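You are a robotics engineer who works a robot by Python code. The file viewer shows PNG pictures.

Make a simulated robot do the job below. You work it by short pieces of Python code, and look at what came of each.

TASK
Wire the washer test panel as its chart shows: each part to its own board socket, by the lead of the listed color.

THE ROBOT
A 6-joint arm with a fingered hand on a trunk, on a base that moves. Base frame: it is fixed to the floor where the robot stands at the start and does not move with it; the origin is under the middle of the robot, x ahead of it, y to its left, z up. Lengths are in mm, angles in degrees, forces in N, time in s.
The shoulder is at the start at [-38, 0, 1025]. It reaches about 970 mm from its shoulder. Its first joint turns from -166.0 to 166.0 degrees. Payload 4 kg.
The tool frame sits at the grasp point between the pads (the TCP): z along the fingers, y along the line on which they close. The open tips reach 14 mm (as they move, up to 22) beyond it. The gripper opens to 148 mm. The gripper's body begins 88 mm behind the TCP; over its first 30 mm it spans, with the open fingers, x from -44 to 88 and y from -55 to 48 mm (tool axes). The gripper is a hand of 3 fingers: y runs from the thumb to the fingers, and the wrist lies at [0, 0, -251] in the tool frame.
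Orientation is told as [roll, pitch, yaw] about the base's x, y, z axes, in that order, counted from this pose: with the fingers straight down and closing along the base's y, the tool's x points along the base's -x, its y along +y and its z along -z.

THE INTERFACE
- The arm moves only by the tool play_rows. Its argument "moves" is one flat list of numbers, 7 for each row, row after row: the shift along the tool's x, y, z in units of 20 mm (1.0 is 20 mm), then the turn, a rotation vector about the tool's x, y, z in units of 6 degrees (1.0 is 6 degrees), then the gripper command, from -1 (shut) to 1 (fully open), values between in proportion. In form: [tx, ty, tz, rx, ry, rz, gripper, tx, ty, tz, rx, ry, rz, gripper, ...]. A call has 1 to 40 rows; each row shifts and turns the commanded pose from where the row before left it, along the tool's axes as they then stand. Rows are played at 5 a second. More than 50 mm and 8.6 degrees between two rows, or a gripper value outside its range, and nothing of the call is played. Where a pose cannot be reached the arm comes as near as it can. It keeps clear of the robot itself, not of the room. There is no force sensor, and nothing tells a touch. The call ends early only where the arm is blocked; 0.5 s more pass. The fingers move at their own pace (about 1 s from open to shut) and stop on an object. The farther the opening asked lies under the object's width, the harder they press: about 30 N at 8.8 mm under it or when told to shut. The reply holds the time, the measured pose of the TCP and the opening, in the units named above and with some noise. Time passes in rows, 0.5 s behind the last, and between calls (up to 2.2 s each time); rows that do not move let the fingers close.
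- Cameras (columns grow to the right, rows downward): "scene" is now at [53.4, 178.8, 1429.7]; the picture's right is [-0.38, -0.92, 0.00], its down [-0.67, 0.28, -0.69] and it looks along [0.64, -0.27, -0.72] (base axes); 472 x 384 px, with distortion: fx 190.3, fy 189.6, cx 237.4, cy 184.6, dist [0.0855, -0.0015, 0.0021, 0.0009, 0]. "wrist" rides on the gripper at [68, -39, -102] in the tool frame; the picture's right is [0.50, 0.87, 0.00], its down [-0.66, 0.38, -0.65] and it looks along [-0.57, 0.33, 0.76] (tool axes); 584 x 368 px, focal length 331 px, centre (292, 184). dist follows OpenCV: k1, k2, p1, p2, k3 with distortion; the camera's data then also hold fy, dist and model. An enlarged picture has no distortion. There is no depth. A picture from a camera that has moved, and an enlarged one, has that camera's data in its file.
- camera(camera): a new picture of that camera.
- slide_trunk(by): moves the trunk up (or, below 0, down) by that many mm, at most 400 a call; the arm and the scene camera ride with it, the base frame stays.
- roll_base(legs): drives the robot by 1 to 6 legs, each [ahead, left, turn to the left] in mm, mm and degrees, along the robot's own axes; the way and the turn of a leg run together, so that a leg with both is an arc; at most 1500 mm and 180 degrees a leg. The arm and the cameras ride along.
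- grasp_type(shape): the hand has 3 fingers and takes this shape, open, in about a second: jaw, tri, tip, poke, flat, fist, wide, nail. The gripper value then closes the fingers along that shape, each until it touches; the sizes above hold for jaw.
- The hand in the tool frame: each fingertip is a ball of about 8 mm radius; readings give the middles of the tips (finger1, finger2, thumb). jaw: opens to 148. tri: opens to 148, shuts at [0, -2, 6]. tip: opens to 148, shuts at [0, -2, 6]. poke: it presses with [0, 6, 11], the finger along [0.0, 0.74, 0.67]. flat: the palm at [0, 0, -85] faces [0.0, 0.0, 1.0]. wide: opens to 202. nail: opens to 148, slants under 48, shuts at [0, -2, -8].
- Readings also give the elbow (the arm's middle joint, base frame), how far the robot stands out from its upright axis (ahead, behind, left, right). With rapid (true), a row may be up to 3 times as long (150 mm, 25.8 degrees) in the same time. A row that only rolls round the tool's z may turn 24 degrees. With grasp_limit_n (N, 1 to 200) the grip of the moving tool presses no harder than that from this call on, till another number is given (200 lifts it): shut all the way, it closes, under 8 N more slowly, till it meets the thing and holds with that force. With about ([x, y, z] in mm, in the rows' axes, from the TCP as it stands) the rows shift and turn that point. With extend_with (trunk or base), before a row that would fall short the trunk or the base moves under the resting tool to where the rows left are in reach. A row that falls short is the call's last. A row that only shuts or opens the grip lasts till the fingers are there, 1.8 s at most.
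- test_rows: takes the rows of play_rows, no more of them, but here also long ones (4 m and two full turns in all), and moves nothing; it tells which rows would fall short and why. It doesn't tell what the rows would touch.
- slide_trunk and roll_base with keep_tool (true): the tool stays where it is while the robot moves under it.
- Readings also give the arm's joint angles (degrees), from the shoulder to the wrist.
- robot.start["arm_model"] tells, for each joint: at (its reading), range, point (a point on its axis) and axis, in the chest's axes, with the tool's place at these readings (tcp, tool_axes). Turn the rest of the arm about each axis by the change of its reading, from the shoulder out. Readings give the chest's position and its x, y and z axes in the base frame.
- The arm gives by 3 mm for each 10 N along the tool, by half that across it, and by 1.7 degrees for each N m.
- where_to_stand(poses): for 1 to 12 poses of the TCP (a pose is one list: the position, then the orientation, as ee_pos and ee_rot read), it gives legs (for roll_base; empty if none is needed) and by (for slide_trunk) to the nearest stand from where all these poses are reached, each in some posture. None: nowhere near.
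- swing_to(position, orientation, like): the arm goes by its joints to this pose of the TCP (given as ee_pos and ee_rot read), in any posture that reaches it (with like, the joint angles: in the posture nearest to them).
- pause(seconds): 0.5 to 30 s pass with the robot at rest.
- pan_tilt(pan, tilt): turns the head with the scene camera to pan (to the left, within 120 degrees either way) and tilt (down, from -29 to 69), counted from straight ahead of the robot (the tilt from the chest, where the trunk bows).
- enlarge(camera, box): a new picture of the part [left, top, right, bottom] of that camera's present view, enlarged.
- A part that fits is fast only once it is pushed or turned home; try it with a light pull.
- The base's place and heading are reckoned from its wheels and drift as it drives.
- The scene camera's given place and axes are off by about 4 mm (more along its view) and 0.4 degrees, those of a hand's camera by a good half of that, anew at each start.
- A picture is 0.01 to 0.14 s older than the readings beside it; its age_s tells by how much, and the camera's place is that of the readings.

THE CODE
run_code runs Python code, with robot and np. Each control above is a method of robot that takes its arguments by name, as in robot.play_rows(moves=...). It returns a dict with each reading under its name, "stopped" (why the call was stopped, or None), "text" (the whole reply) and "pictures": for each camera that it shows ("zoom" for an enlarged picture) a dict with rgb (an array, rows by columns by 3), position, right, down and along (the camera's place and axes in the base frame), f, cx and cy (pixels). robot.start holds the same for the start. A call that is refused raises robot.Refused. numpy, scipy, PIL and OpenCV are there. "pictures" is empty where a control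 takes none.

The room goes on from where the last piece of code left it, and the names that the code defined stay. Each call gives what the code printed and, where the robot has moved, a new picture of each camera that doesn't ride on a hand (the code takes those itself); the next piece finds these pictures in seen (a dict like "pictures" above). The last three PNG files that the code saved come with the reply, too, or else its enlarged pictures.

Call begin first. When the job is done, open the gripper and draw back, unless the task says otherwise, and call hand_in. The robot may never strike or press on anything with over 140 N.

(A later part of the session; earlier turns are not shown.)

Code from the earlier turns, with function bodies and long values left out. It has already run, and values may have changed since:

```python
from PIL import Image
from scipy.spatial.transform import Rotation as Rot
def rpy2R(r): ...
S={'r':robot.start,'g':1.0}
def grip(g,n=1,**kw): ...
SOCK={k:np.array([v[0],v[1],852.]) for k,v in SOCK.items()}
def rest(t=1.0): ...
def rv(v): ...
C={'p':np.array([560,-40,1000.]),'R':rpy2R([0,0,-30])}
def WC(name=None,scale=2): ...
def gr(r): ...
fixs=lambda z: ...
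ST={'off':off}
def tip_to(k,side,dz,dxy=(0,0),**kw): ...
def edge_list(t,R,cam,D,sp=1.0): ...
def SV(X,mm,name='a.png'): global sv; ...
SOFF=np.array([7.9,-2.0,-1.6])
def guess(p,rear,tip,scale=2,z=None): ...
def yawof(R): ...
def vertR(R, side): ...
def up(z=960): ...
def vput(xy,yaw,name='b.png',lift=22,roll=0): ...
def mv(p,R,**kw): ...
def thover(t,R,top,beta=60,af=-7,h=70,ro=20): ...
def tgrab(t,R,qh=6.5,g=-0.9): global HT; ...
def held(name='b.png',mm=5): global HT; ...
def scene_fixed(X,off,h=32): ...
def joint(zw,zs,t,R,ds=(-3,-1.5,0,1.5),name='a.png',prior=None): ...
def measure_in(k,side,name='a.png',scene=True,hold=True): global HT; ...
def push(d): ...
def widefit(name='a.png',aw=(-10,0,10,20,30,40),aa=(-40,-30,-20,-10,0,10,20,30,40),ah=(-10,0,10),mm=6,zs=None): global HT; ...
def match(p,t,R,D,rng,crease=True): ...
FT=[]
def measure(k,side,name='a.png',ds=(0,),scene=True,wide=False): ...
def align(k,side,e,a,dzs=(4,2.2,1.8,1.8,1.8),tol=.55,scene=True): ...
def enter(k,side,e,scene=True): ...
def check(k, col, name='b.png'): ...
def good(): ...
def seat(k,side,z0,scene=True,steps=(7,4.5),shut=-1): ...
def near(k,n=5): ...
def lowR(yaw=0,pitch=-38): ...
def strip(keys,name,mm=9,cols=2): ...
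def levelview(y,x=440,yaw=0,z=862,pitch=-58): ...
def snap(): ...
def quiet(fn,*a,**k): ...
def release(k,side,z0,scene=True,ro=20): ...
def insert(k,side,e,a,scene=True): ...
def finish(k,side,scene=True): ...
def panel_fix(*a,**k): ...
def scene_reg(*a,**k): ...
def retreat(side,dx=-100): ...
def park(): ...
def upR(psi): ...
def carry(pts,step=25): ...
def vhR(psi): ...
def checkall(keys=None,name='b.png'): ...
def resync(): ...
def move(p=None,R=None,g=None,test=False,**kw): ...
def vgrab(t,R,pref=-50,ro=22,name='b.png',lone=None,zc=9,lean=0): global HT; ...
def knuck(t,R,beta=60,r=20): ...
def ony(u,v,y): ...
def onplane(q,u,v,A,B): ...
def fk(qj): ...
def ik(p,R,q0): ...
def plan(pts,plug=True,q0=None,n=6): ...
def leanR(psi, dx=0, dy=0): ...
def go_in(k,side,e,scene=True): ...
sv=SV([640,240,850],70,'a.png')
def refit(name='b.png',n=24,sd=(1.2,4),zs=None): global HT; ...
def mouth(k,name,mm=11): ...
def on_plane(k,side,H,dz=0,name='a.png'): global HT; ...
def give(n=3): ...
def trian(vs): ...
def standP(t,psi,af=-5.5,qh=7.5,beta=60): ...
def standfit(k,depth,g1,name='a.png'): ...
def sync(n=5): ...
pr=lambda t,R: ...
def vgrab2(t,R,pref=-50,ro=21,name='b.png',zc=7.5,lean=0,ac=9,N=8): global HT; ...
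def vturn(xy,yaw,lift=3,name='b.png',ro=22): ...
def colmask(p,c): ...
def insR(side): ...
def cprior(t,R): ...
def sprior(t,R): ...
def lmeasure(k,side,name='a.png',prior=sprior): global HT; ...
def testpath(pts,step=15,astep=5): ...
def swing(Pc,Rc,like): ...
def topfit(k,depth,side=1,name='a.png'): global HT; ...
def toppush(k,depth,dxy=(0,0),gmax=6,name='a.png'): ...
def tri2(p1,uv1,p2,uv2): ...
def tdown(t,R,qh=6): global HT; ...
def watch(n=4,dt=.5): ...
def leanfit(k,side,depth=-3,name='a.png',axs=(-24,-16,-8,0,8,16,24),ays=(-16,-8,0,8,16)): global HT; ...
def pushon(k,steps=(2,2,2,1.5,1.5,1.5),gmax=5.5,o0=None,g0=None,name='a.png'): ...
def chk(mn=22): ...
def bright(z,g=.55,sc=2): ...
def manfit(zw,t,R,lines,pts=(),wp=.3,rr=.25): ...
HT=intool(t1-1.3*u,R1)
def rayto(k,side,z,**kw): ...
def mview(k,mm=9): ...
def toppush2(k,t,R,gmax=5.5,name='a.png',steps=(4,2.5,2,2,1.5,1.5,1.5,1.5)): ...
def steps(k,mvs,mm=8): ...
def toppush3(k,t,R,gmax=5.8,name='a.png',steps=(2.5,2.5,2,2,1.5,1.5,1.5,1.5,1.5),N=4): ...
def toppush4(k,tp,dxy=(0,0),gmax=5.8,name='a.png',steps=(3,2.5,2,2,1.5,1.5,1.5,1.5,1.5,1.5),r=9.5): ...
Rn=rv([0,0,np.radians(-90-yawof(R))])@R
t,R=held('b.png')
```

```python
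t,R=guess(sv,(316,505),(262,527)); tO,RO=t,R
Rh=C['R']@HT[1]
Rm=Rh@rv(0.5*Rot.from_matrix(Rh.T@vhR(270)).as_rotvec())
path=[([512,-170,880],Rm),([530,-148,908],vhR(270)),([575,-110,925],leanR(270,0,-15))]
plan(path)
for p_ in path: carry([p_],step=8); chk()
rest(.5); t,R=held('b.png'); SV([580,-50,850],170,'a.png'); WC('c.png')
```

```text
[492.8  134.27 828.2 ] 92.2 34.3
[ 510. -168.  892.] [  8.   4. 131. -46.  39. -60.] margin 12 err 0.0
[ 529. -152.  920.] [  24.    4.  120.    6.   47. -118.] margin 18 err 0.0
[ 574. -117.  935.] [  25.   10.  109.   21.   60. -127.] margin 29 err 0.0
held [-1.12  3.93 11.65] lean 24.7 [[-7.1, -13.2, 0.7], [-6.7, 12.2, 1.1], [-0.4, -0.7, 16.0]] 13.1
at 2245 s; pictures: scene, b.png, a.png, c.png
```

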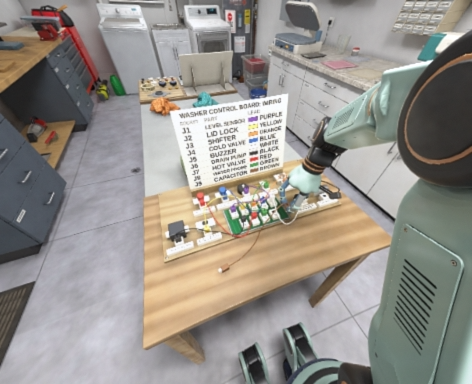

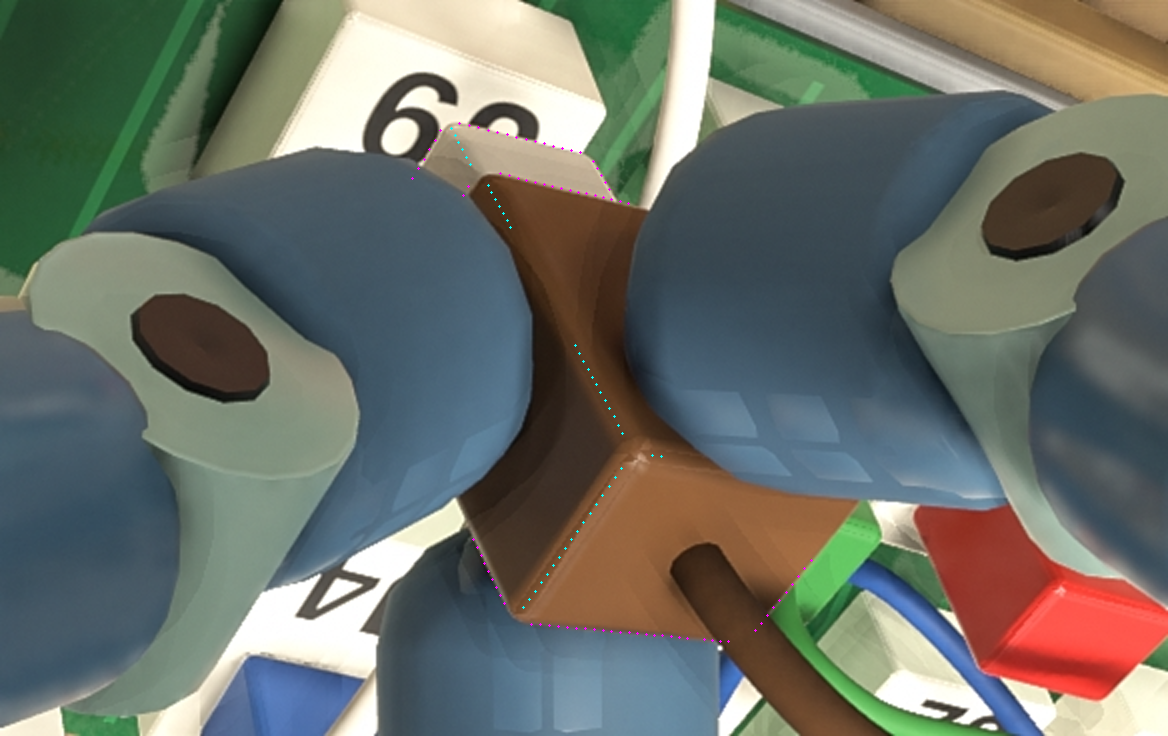

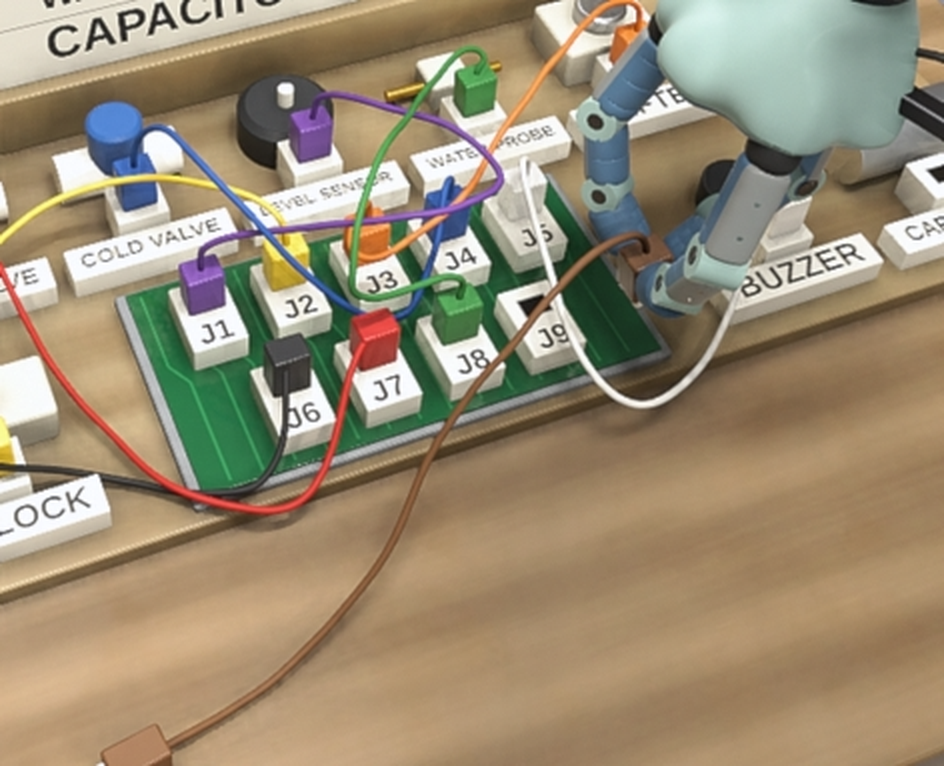

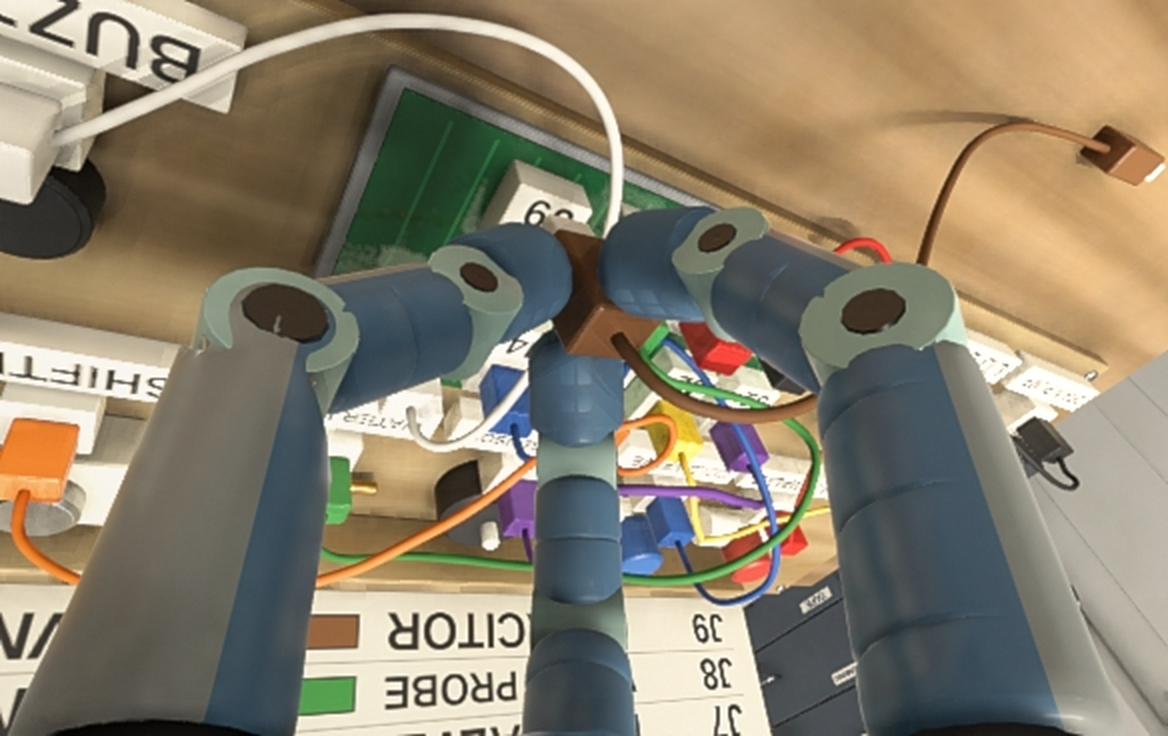

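```python
wp=WC()
def rayd(p,u,v):
    d=np.array(p['along'])+np.array(p['right'])*(u-p['cx'])/p['f']+np.array(p['down'])*(v-p['cy'])/p['f']; return d/np.linalg.norm(d)
def dens(pl,n=20):
    pl=np.array(pl,float); return np.vstack([np.linspace(a,b,n,endpoint=False) for a,b in zip(pl[:-1],pl[1:])])
def tri2(q,spts,wp,wpl):
    W=dens(wpl)/2; o1=np.array(q['position']); o2=np.array(wp['position'])
    for u,v in spts:
        d1=rayd(q,u/2,v/2); best=[]
        for w in W:
            d2=rayd(wp,*w); A=np.array([d1,-d2]).T; s=np.linalg.lstsq(A,o2-o1,rcond=None)[0]
            best.append((np.linalg.norm(o1+s[0]*d1-o2-s[1]*d2),o1+s[0]*d1,w*2))
        b=min(best,key=lambda a:a[0]); print((u,v),round(b[0],1),b[1].round(0),b[2].round(0))
q=dict(sv); q['position']=np.array(sv['position'])+SOFF
tri2(q,[(527,190),(535,230),(545,270),(556,300),(568,335),(590,372),(640,405),(700,375),(730,320)],wp,[(410,410),(425,440),(455,445),(495,420),(525,388),(580,305),(612,230),(617,165),(605,110),(575,65),(525,35),(460,22),(390,20),(310,35),(240,60),(150,100),(60,140)])
print(SOCK['J9'])
```

```text
(527, 190) 0.2 [643. -97. 903.] [496. 418.]
(535, 230) 0.2 [625. -92. 898.] [536. 371.]
(545, 270) 0.4 [607. -89. 892.] [572. 317.]
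(556, 300) 0.2 [594. -88. 887.] [593. 275.]
(568, 335) 0.2 [580. -88. 880.] [612. 224.]
(590, 372) 0.1 [567. -92. 869.] [615. 154.]
(640, 405) 0.0 [ 556. -115.  847.] [545.  47.]
(700, 375) 2.0 [ 554. -141.  859.] [460.  22.]
(730, 320) 0.1 [ 577. -171.  856.] [300.  39.]
[614.91 -93.4  854.81]
at 2245 s; pictures: none, as the robot has not moved
```

```python
k,side='J9',-1; FT.clear(); ST['off']=np.zeros(3)
tip_to(k,side,48,dxy=(-3,-34),step=8); chk()
tip_to(k,side,12,dxy=(-3,-32),step=8); chk(); rest(.5)
SV([610,-100,870],90,'b.png')
tip_to(k,side,10,dxy=(0,-14),step=5); chk()
tip_to(k,side,10,dxy=(0,0),step=4); chk(); rest(.5)
SV([610,-100,870],90,'a.png'); WC('c.png'); print(S['r']['fingertips'])
```

```text
[[11.9, 4.4, 5.1], [-13.3, 5.9, 5.1], [0.2, -10.2, 3.5]]
at 2252 s; pictures: scene, b.png, a.png, c.png
```

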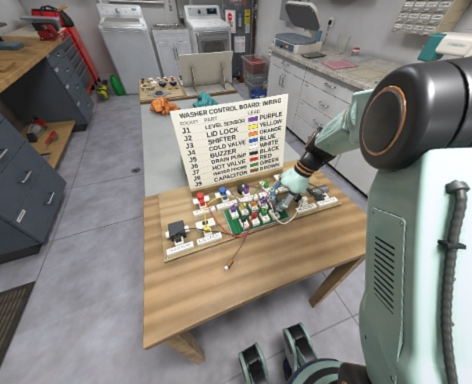

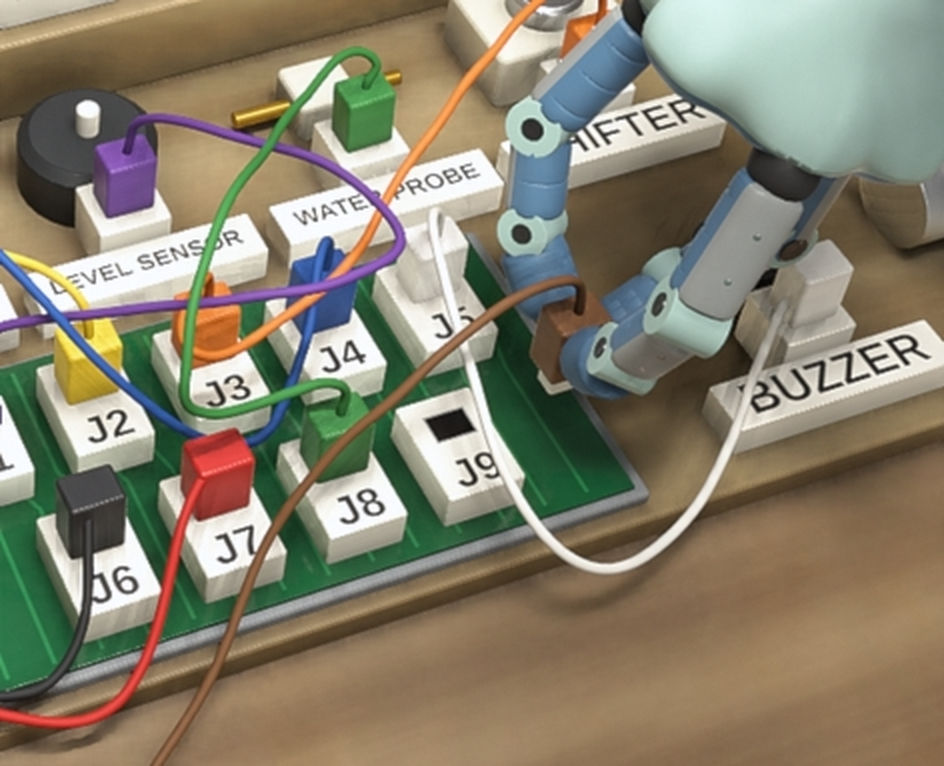

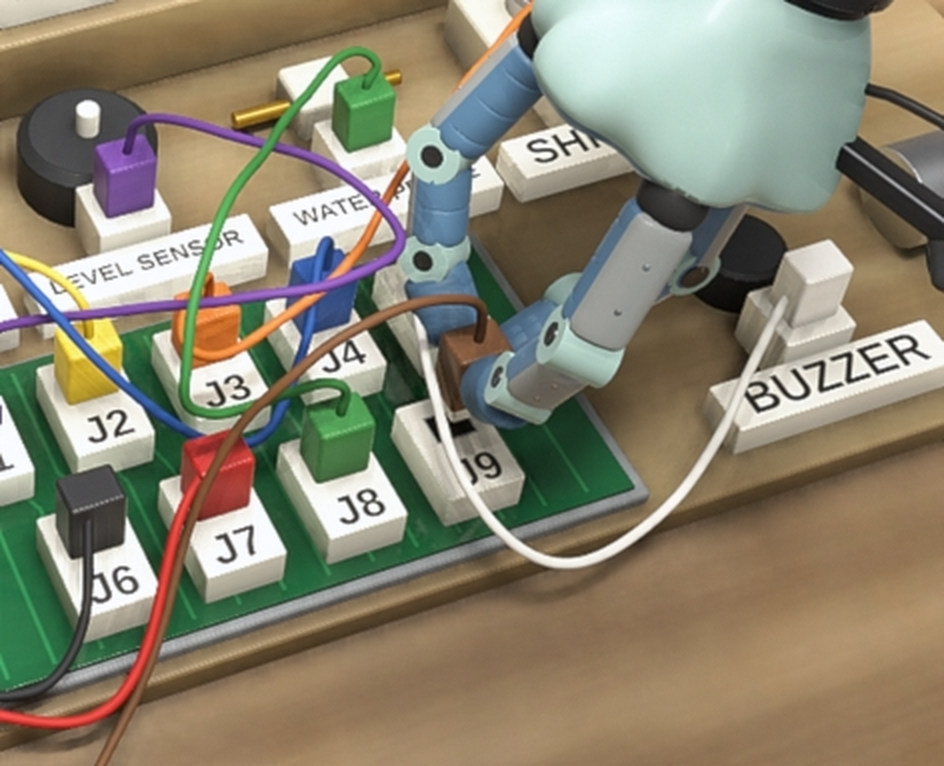

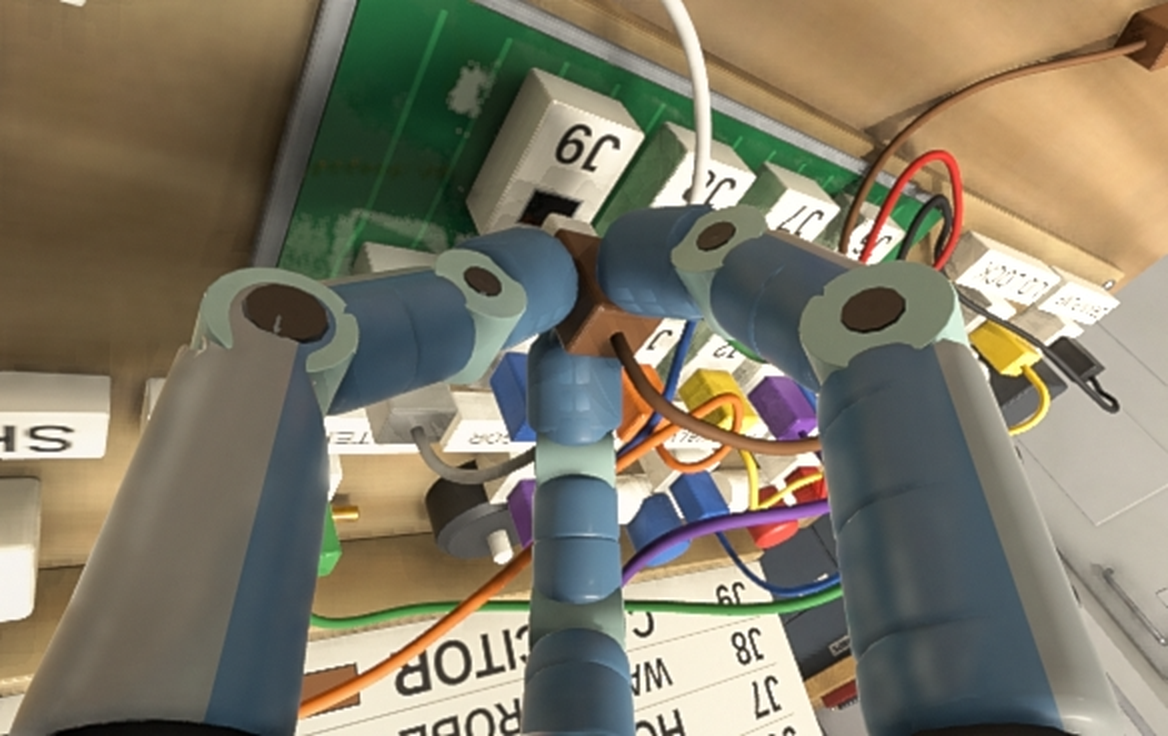

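```python
e,a=quiet(measure,k,side,'a.png',wide=True)
z,b=mview(k,14); Image.fromarray(b).save('b.png')
```

```text
off [0.7 1.  1.7] {'J9': 34} TIP [-1.57 -1.28  9.17] TILT [ 1.59 -0.22  0.05] fingers [[-5.4, -12.1, 1.2], [-5.8, 13.1, 0.1], [-1.1, -0.6, 15.4]] w 13.8
   q (0.57, 68, [36, 32])
at 2252 s; pictures: a.png, b.png
```

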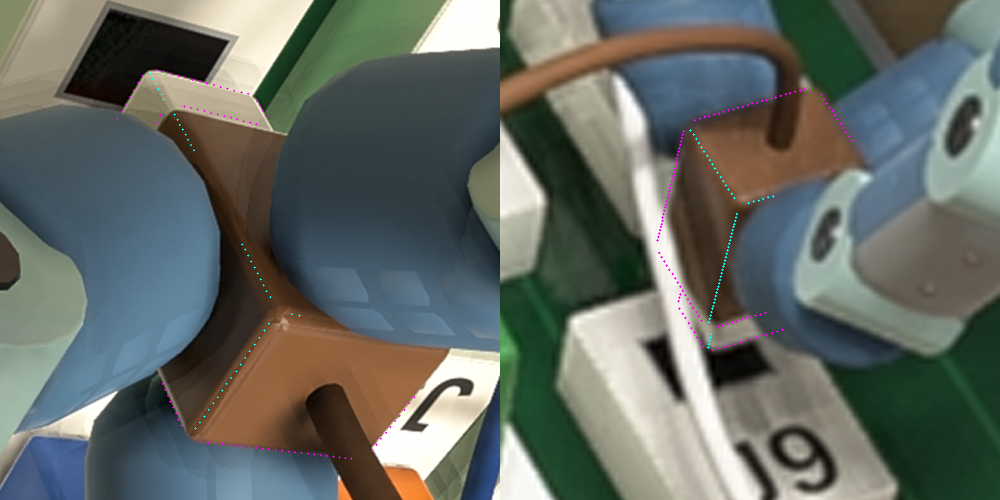

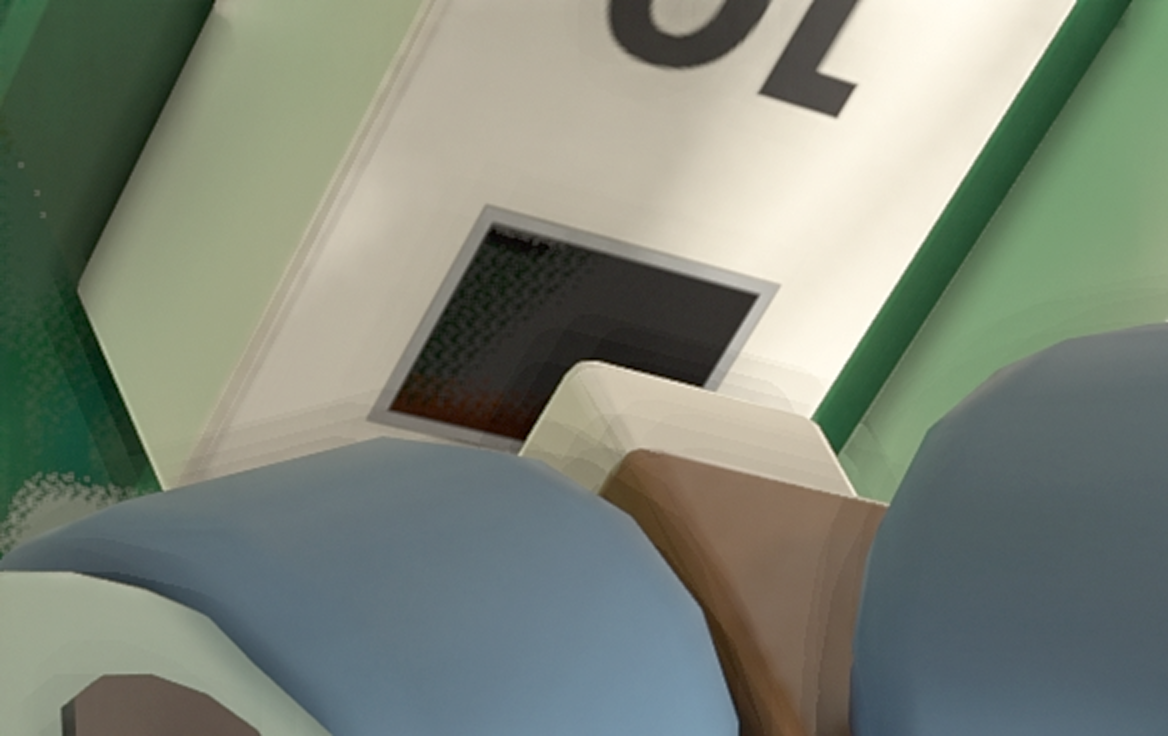

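```python
move(C['p']+[1.4,1.1,-5],n=3); rest(.5)
e,a=quiet(measure,k,side,'b.png')
ST['g0']=give(3); print(ST['g0'])
steps(k,[(0,0,-1.0),(0,0,-1.0)])
```

```text
off [0.5 0.5 1.4] {'J9': 31} TIP [0.09 0.36 4.51] TILT [ 1.71 -0.29  0.16] fingers [[-5.4, -12.0, 1.2], [-5.8, 13.2, 0.1], [-1.1, -0.5, 15.4]] w 13.8
   q (0.53, 64, [33, 31])
[-0.8 -0.7 -0.2]
(0, 0, -1.0) give [ 0.6  0.2 -0.9] [[11.9, 4.4, 5.1], [-13.3, 5.9, 5.1], [0.2, -10.2, 3.5]]
(0, 0, -1.0) give [0.6 0.2 0.1] [[11.9, 4.4, 5.1], [-13.3, 5.9, 5.1], [0.2, -10.2, 3.5]]
at 2258 s; pictures: scene, b.png, a.png
```

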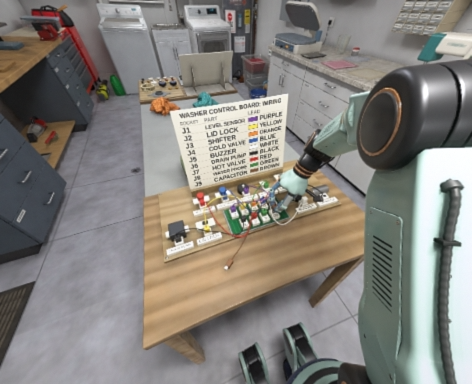

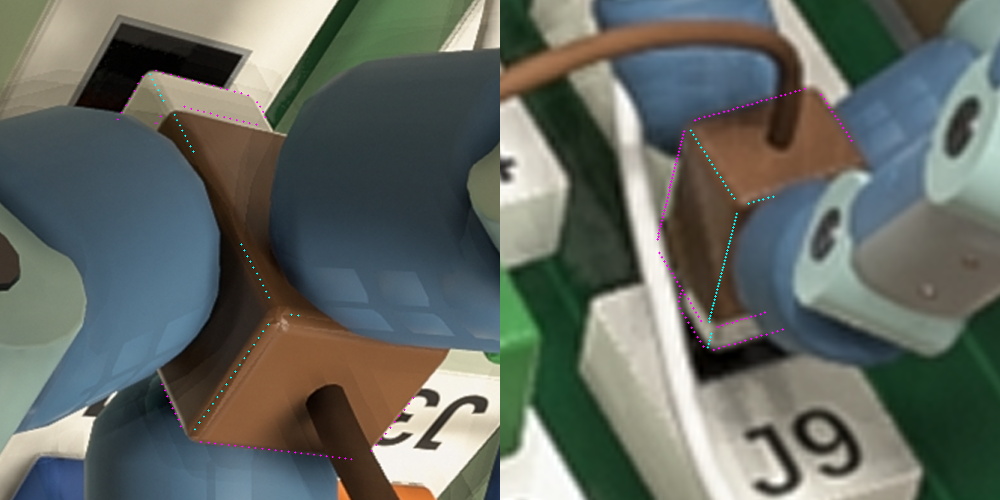

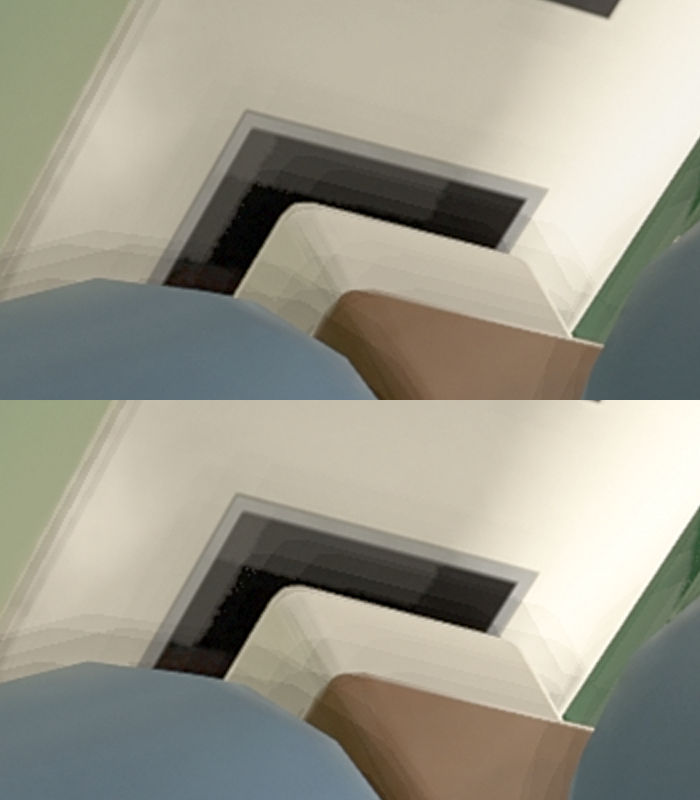

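```python
steps(k,[(0,-0.3,-1.2),(0,0,-1.1),(0,0,-1.1)])
```

```text
(0, -0.3, -1.2) give [-1.1  0.8 -1.3] [[11.9, 4.4, 5.1], [-13.3, 5.9, 5.1], [0.2, -10.2, 3.5]]
(0, 0, -1.1) give [-0.5  0.8 -0.9] [[11.9, 4.4, 5.1], [-13.3, 5.9, 5.1], [0.2, -10.2, 3.5]]
(0, 0, -1.1) give [ 0.3  0.1 -1.7] [[11.9, 4.4, 5.1], [-13.3, 5.9, 5.1], [0.2, -10.2, 3.5]]
at 2263 s; pictures: scene, a.png
```

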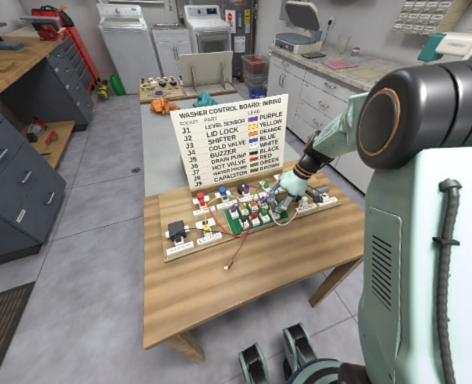

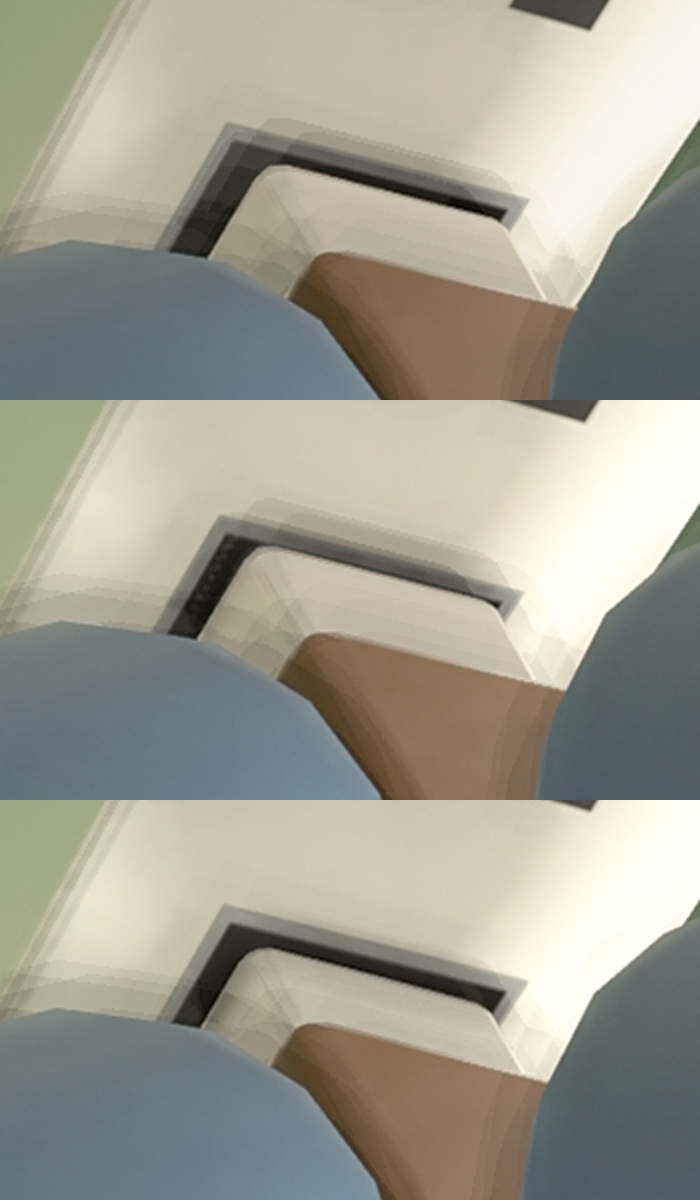

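```python
steps(k,[(0,0.0,-1.5),(0,0.3,-2.0)])
```

```text
(0, 0.0, -1.5) give [ 0.   0.4 -0.3] [[11.9, 4.4, 5.1], [-13.3, 5.9, 5.1], [0.2, -10.2, 3.5]]
(0, 0.3, -2.0) give [-0.8  0.5  1. ] [[11.9, 4.4, 5.1], [-13.3, 5.9, 5.1], [-0.9, -8.6, 3.3]]
at 2266 s; pictures: scene, a.png
```

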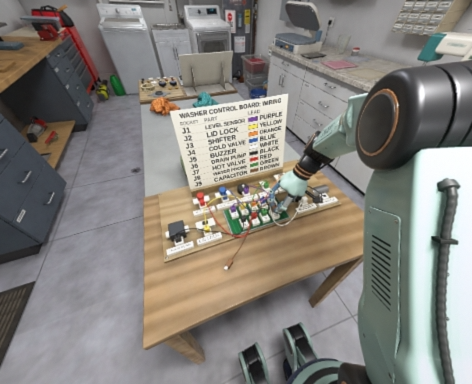

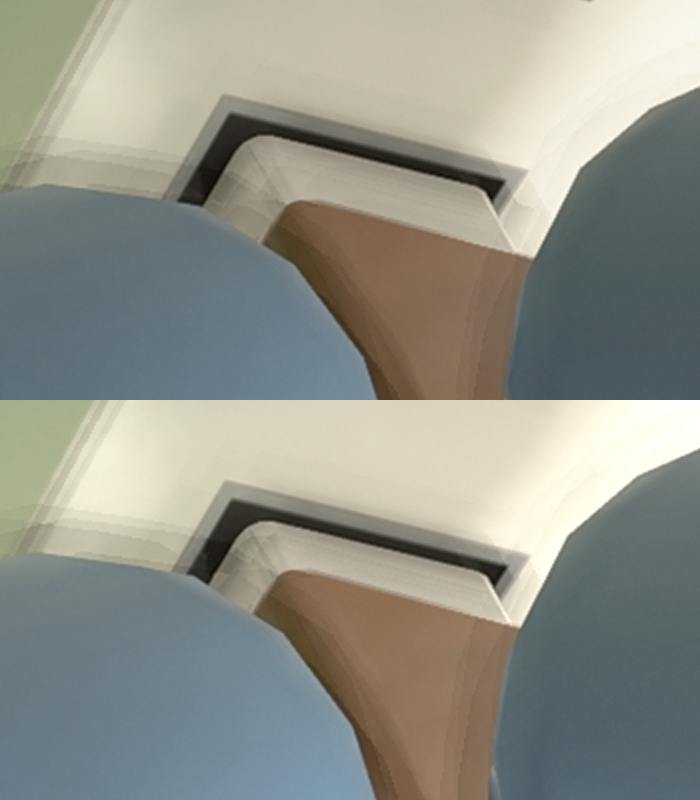

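```python
grip(-0.91,grasp_limit_n=10); rest(.5)
steps(k,[(0,0.5,-1.5),(0,0.5,-1.5),(0,0.3,-1.0)])
e,a=quiet(measure,k,side,'b.png')
```

```text
(0, 0.5, -1.5) give [-0.6  0.   0.4] [[11.9, 4.4, 5.1], [-11.7, 4.5, 4.2], [-0.9, -8.6, 3.3]]
(0, 0.5, -1.5) give [-0.9 -0.4  1.6] [[11.9, 4.4, 5.1], [-11.7, 4.5, 4.2], [-0.9, -8.6, 3.3]]
(0, 0.3, -1.0) give [-0.5 -1.3  2.3] [[11.9, 4.4, 5.1], [-11.7, 4.5, 4.2], [-0.2, -9.0, 3.2]]
  off [0.5 0.5 1.4] {} TIP [ 1.27  1.83 -6.97] TILT [ 2.21 -2.98 -0.08] fingers [[-4.6, -12.0, 1.2], [-4.1, 11.6, 1.6], [-0.6, -0.3, 14.4]] w 13.6
   q (0.38, 33, [28, 5])
at 2272 s; pictures: scene, a.png, b.png
```

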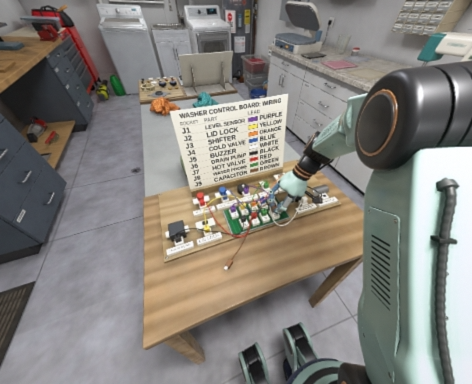

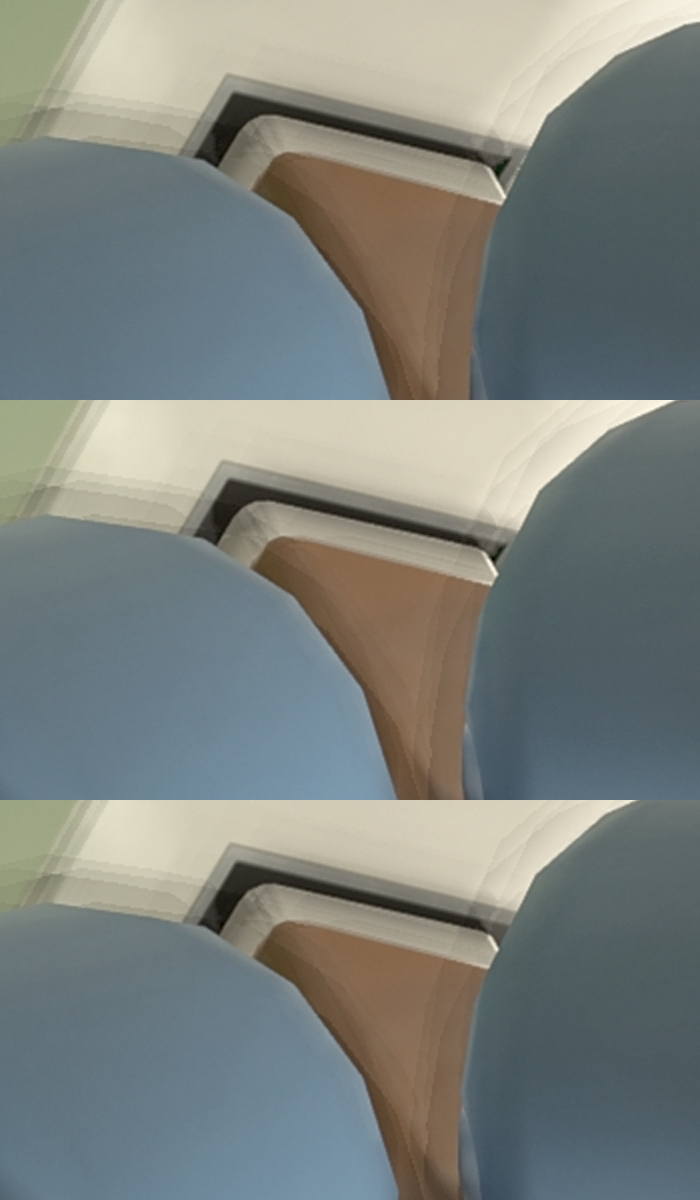

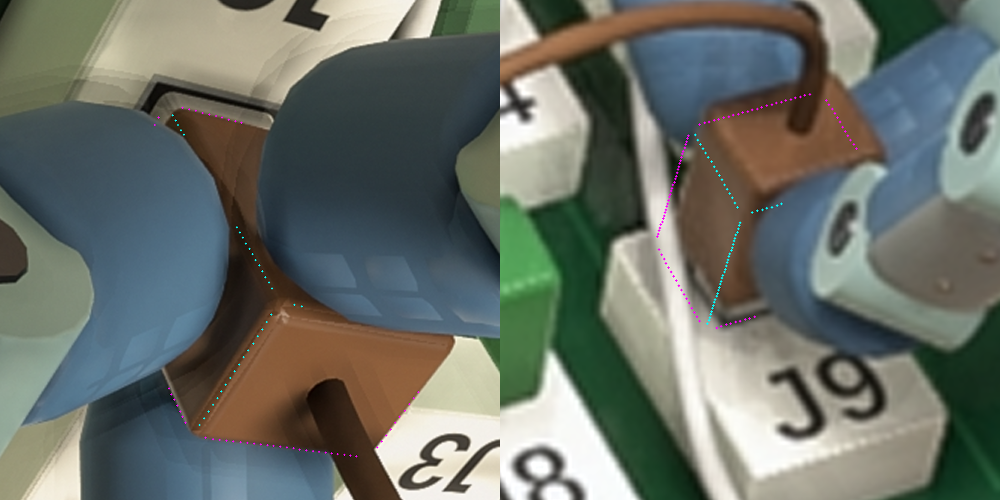

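```python
move(C['p']+[0,-0.7,2.3],n=2); rest(.5)
grip(gr(17),grasp_limit_n=200); grip(gr(21)); rest(.5); print(S['r']['fingertips'])
f=np.array(S['r']['fingertips']); assert np.linalg.norm(f[:,:2],axis=1).min()>17
move(C['p']+[0,0,13],n=3); move(C['p']+[0,0,12],n=2)
Rv=rpy2R([0,0,0]); X=SOCK[k]+ST['off']; top=X[2]+33.15-4.7
mv([X[0],X[1],top+26],Rv,step=6,astep=4); rest(.5)
ST['off']=panel_fix(near(k,7),ST['off'],ref=k)
t,R=leanfit(k,-1,depth=-4.7,axs=(-8,0,8),ays=(-8,0,8)); SV([610,-100,870],60,'b.png')
```

```text
[[18.3, 10.4, 6.7], [-17.8, 11.4, 6.2], [0.4, -21.5, 5.5]]
  off [0.5 0.5 1.4] {} tip [ 1.33  1.31 -4.65] tilt [14.94 -0.49  2.71] (0.74, 57, [57]) centre [ 1.28 -4.13 15.73]
at 2279 s; pictures: scene, a.png, b.png
```

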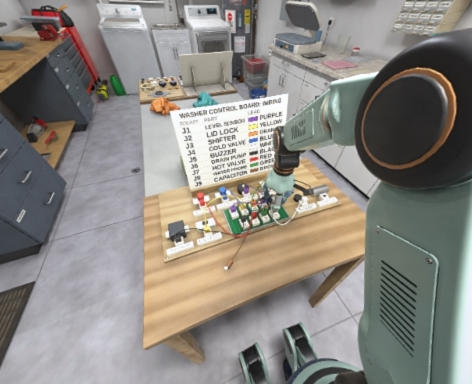

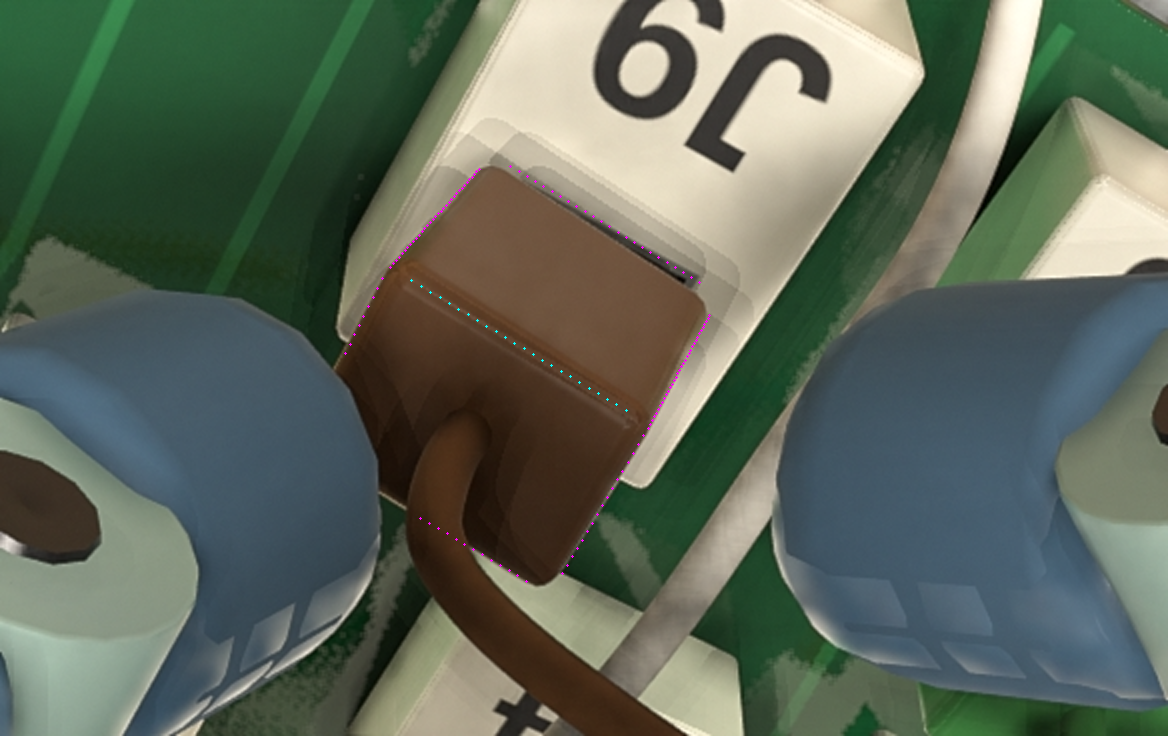

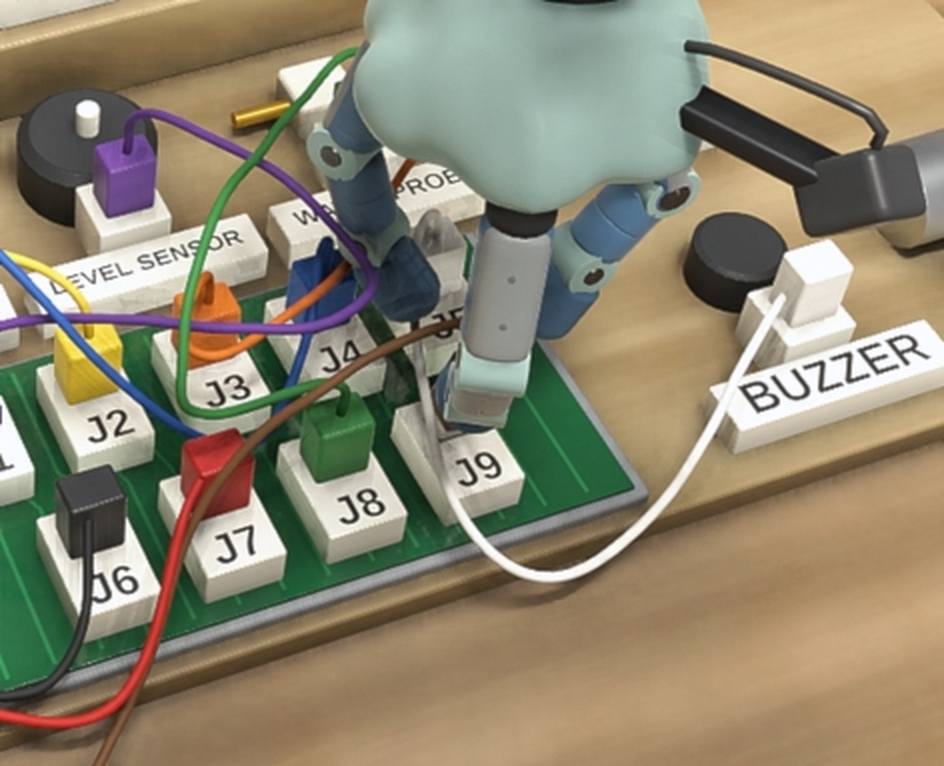

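```python
t,R=leanfit(k,-1,depth=-4.5,axs=(8,14,20),ays=(-5,0,5),name='b.png')
tp=t-R[:,0]*12.05; X=SOCK[k]+ST['off']; print(tp-X)
move([tp[0]-.8,tp[1]-0.5,tp[2]+18],step=5); grip(gr(10.2),grasp_limit_n=4); rest(.5); g0=give(3); ims=[mouth(k,0,20)]; print(S['r']['fingertips'])
for d in [(0,0,-2.5),(0,0,-2),(0,2.5,-.5),(0,2.5,0),(0,2.5,0)]:
    move(C['p']+d,n=2); gv=give(2)-g0; print(d,(C['p']-X).round(1),gv.round(1),S['r']['fingertips']); ims.append(mouth(k,0,20))
Image.fromarray(np.vstack([np.hstack(ims[:2]),np.hstack(ims[2:4]),np.hstack(ims[4:])])).save('a.png')
```

```text
tip [ 1.68  1.25 -5.19] tilt [14.86 -0.72  0.78] (0.82, 62, [62]) centre [ 1.46 -4.16 15.21]
[ 1.33 -7.25 26.85]
[[7.4, 4.4, 5.4], [-7.8, 3.8, 3.6], [-0.2, -7.4, 4.7]]
(0, 0, -2.5) [ 0.5 -7.7 42.4] [ 0.4 -1.5  0.3] [[7.4, 4.4, 5.4], [-7.8, 3.8, 3.6], [-0.2, -7.4, 4.7]]
(0, 0, -2) [ 0.5 -7.7 40.4] [ 0.1 -0.1  1. ] [[7.4, 4.4, 5.4], [-7.8, 3.8, 3.6], [-0.2, -7.4, 4.7]]
(0, 2.5, -0.5) [ 0.5 -5.2 39.9] [-1.1 -1.1  0.9] [[7.1, 4.1, 4.3], [-7.8, 3.8, 3.6], [-0.2, -7.4, 4.7]]
(0, 2.5, 0) [ 0.5 -2.7 39.9] [0.  0.  1.6] [[7.1, 4.1, 4.3], [-7.8, 3.8, 3.6], [-0.2, -7.4, 4.7]]
(0, 2.5, 0) [ 0.5 -0.2 39.9] [-0.7 -0.9  1.4] [[7.1, 4.1, 4.3], [-7.8, 3.8, 3.6], [-0.2, -7.4, 4.7]]
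at 2294 s; pictures: scene, b.png, a.png
```

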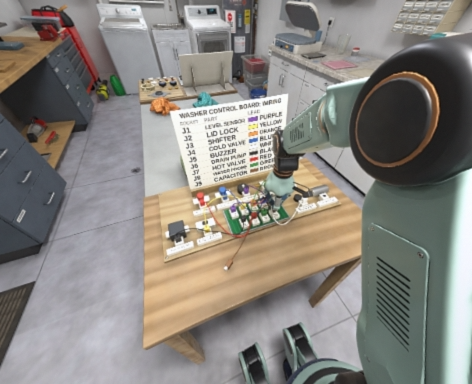

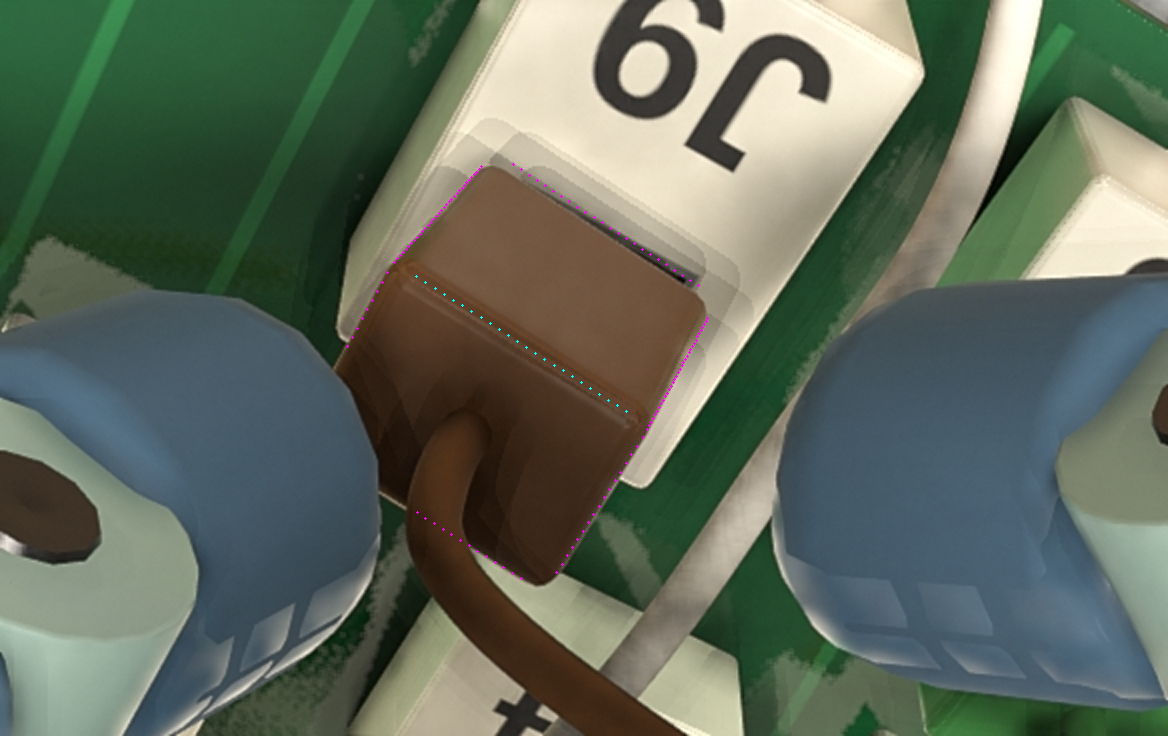

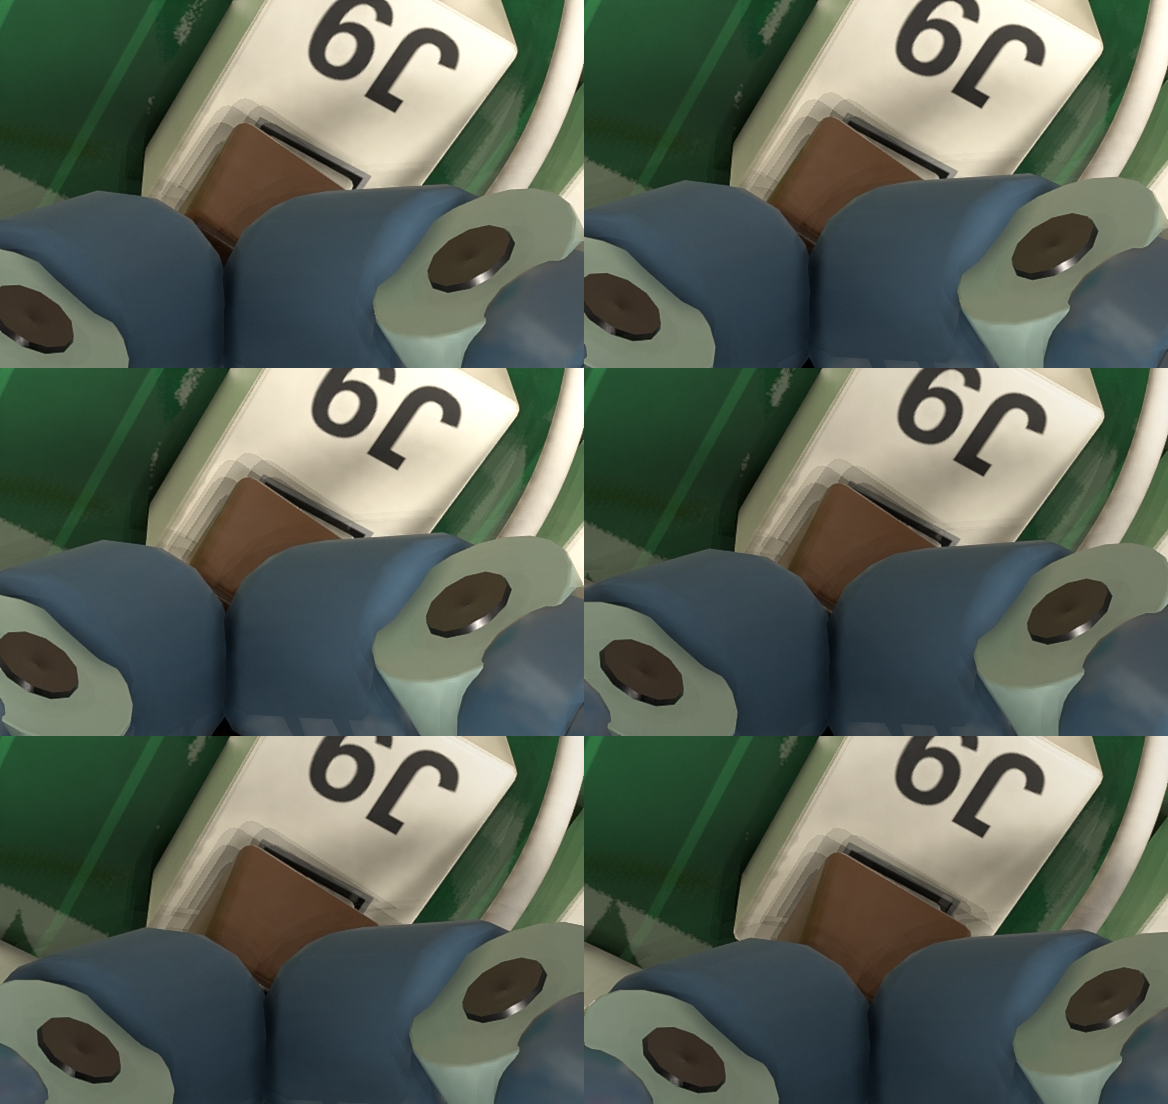

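```python
t,R=leanfit(k,-1,depth=-4.5,axs=(-4,2,8),ays=(-5,0,5),name='a.png')
z,b=mview(k,14); Image.fromarray(b).save('b.png')
```

```text
tip [-0.04 -0.03 -3.84] tilt [ 0.75  0.99 -1.21] (0.65, 20, [20]) centre [ 0.33 -0.31 17.25]
at 2294 s; pictures: a.png, b.png
```

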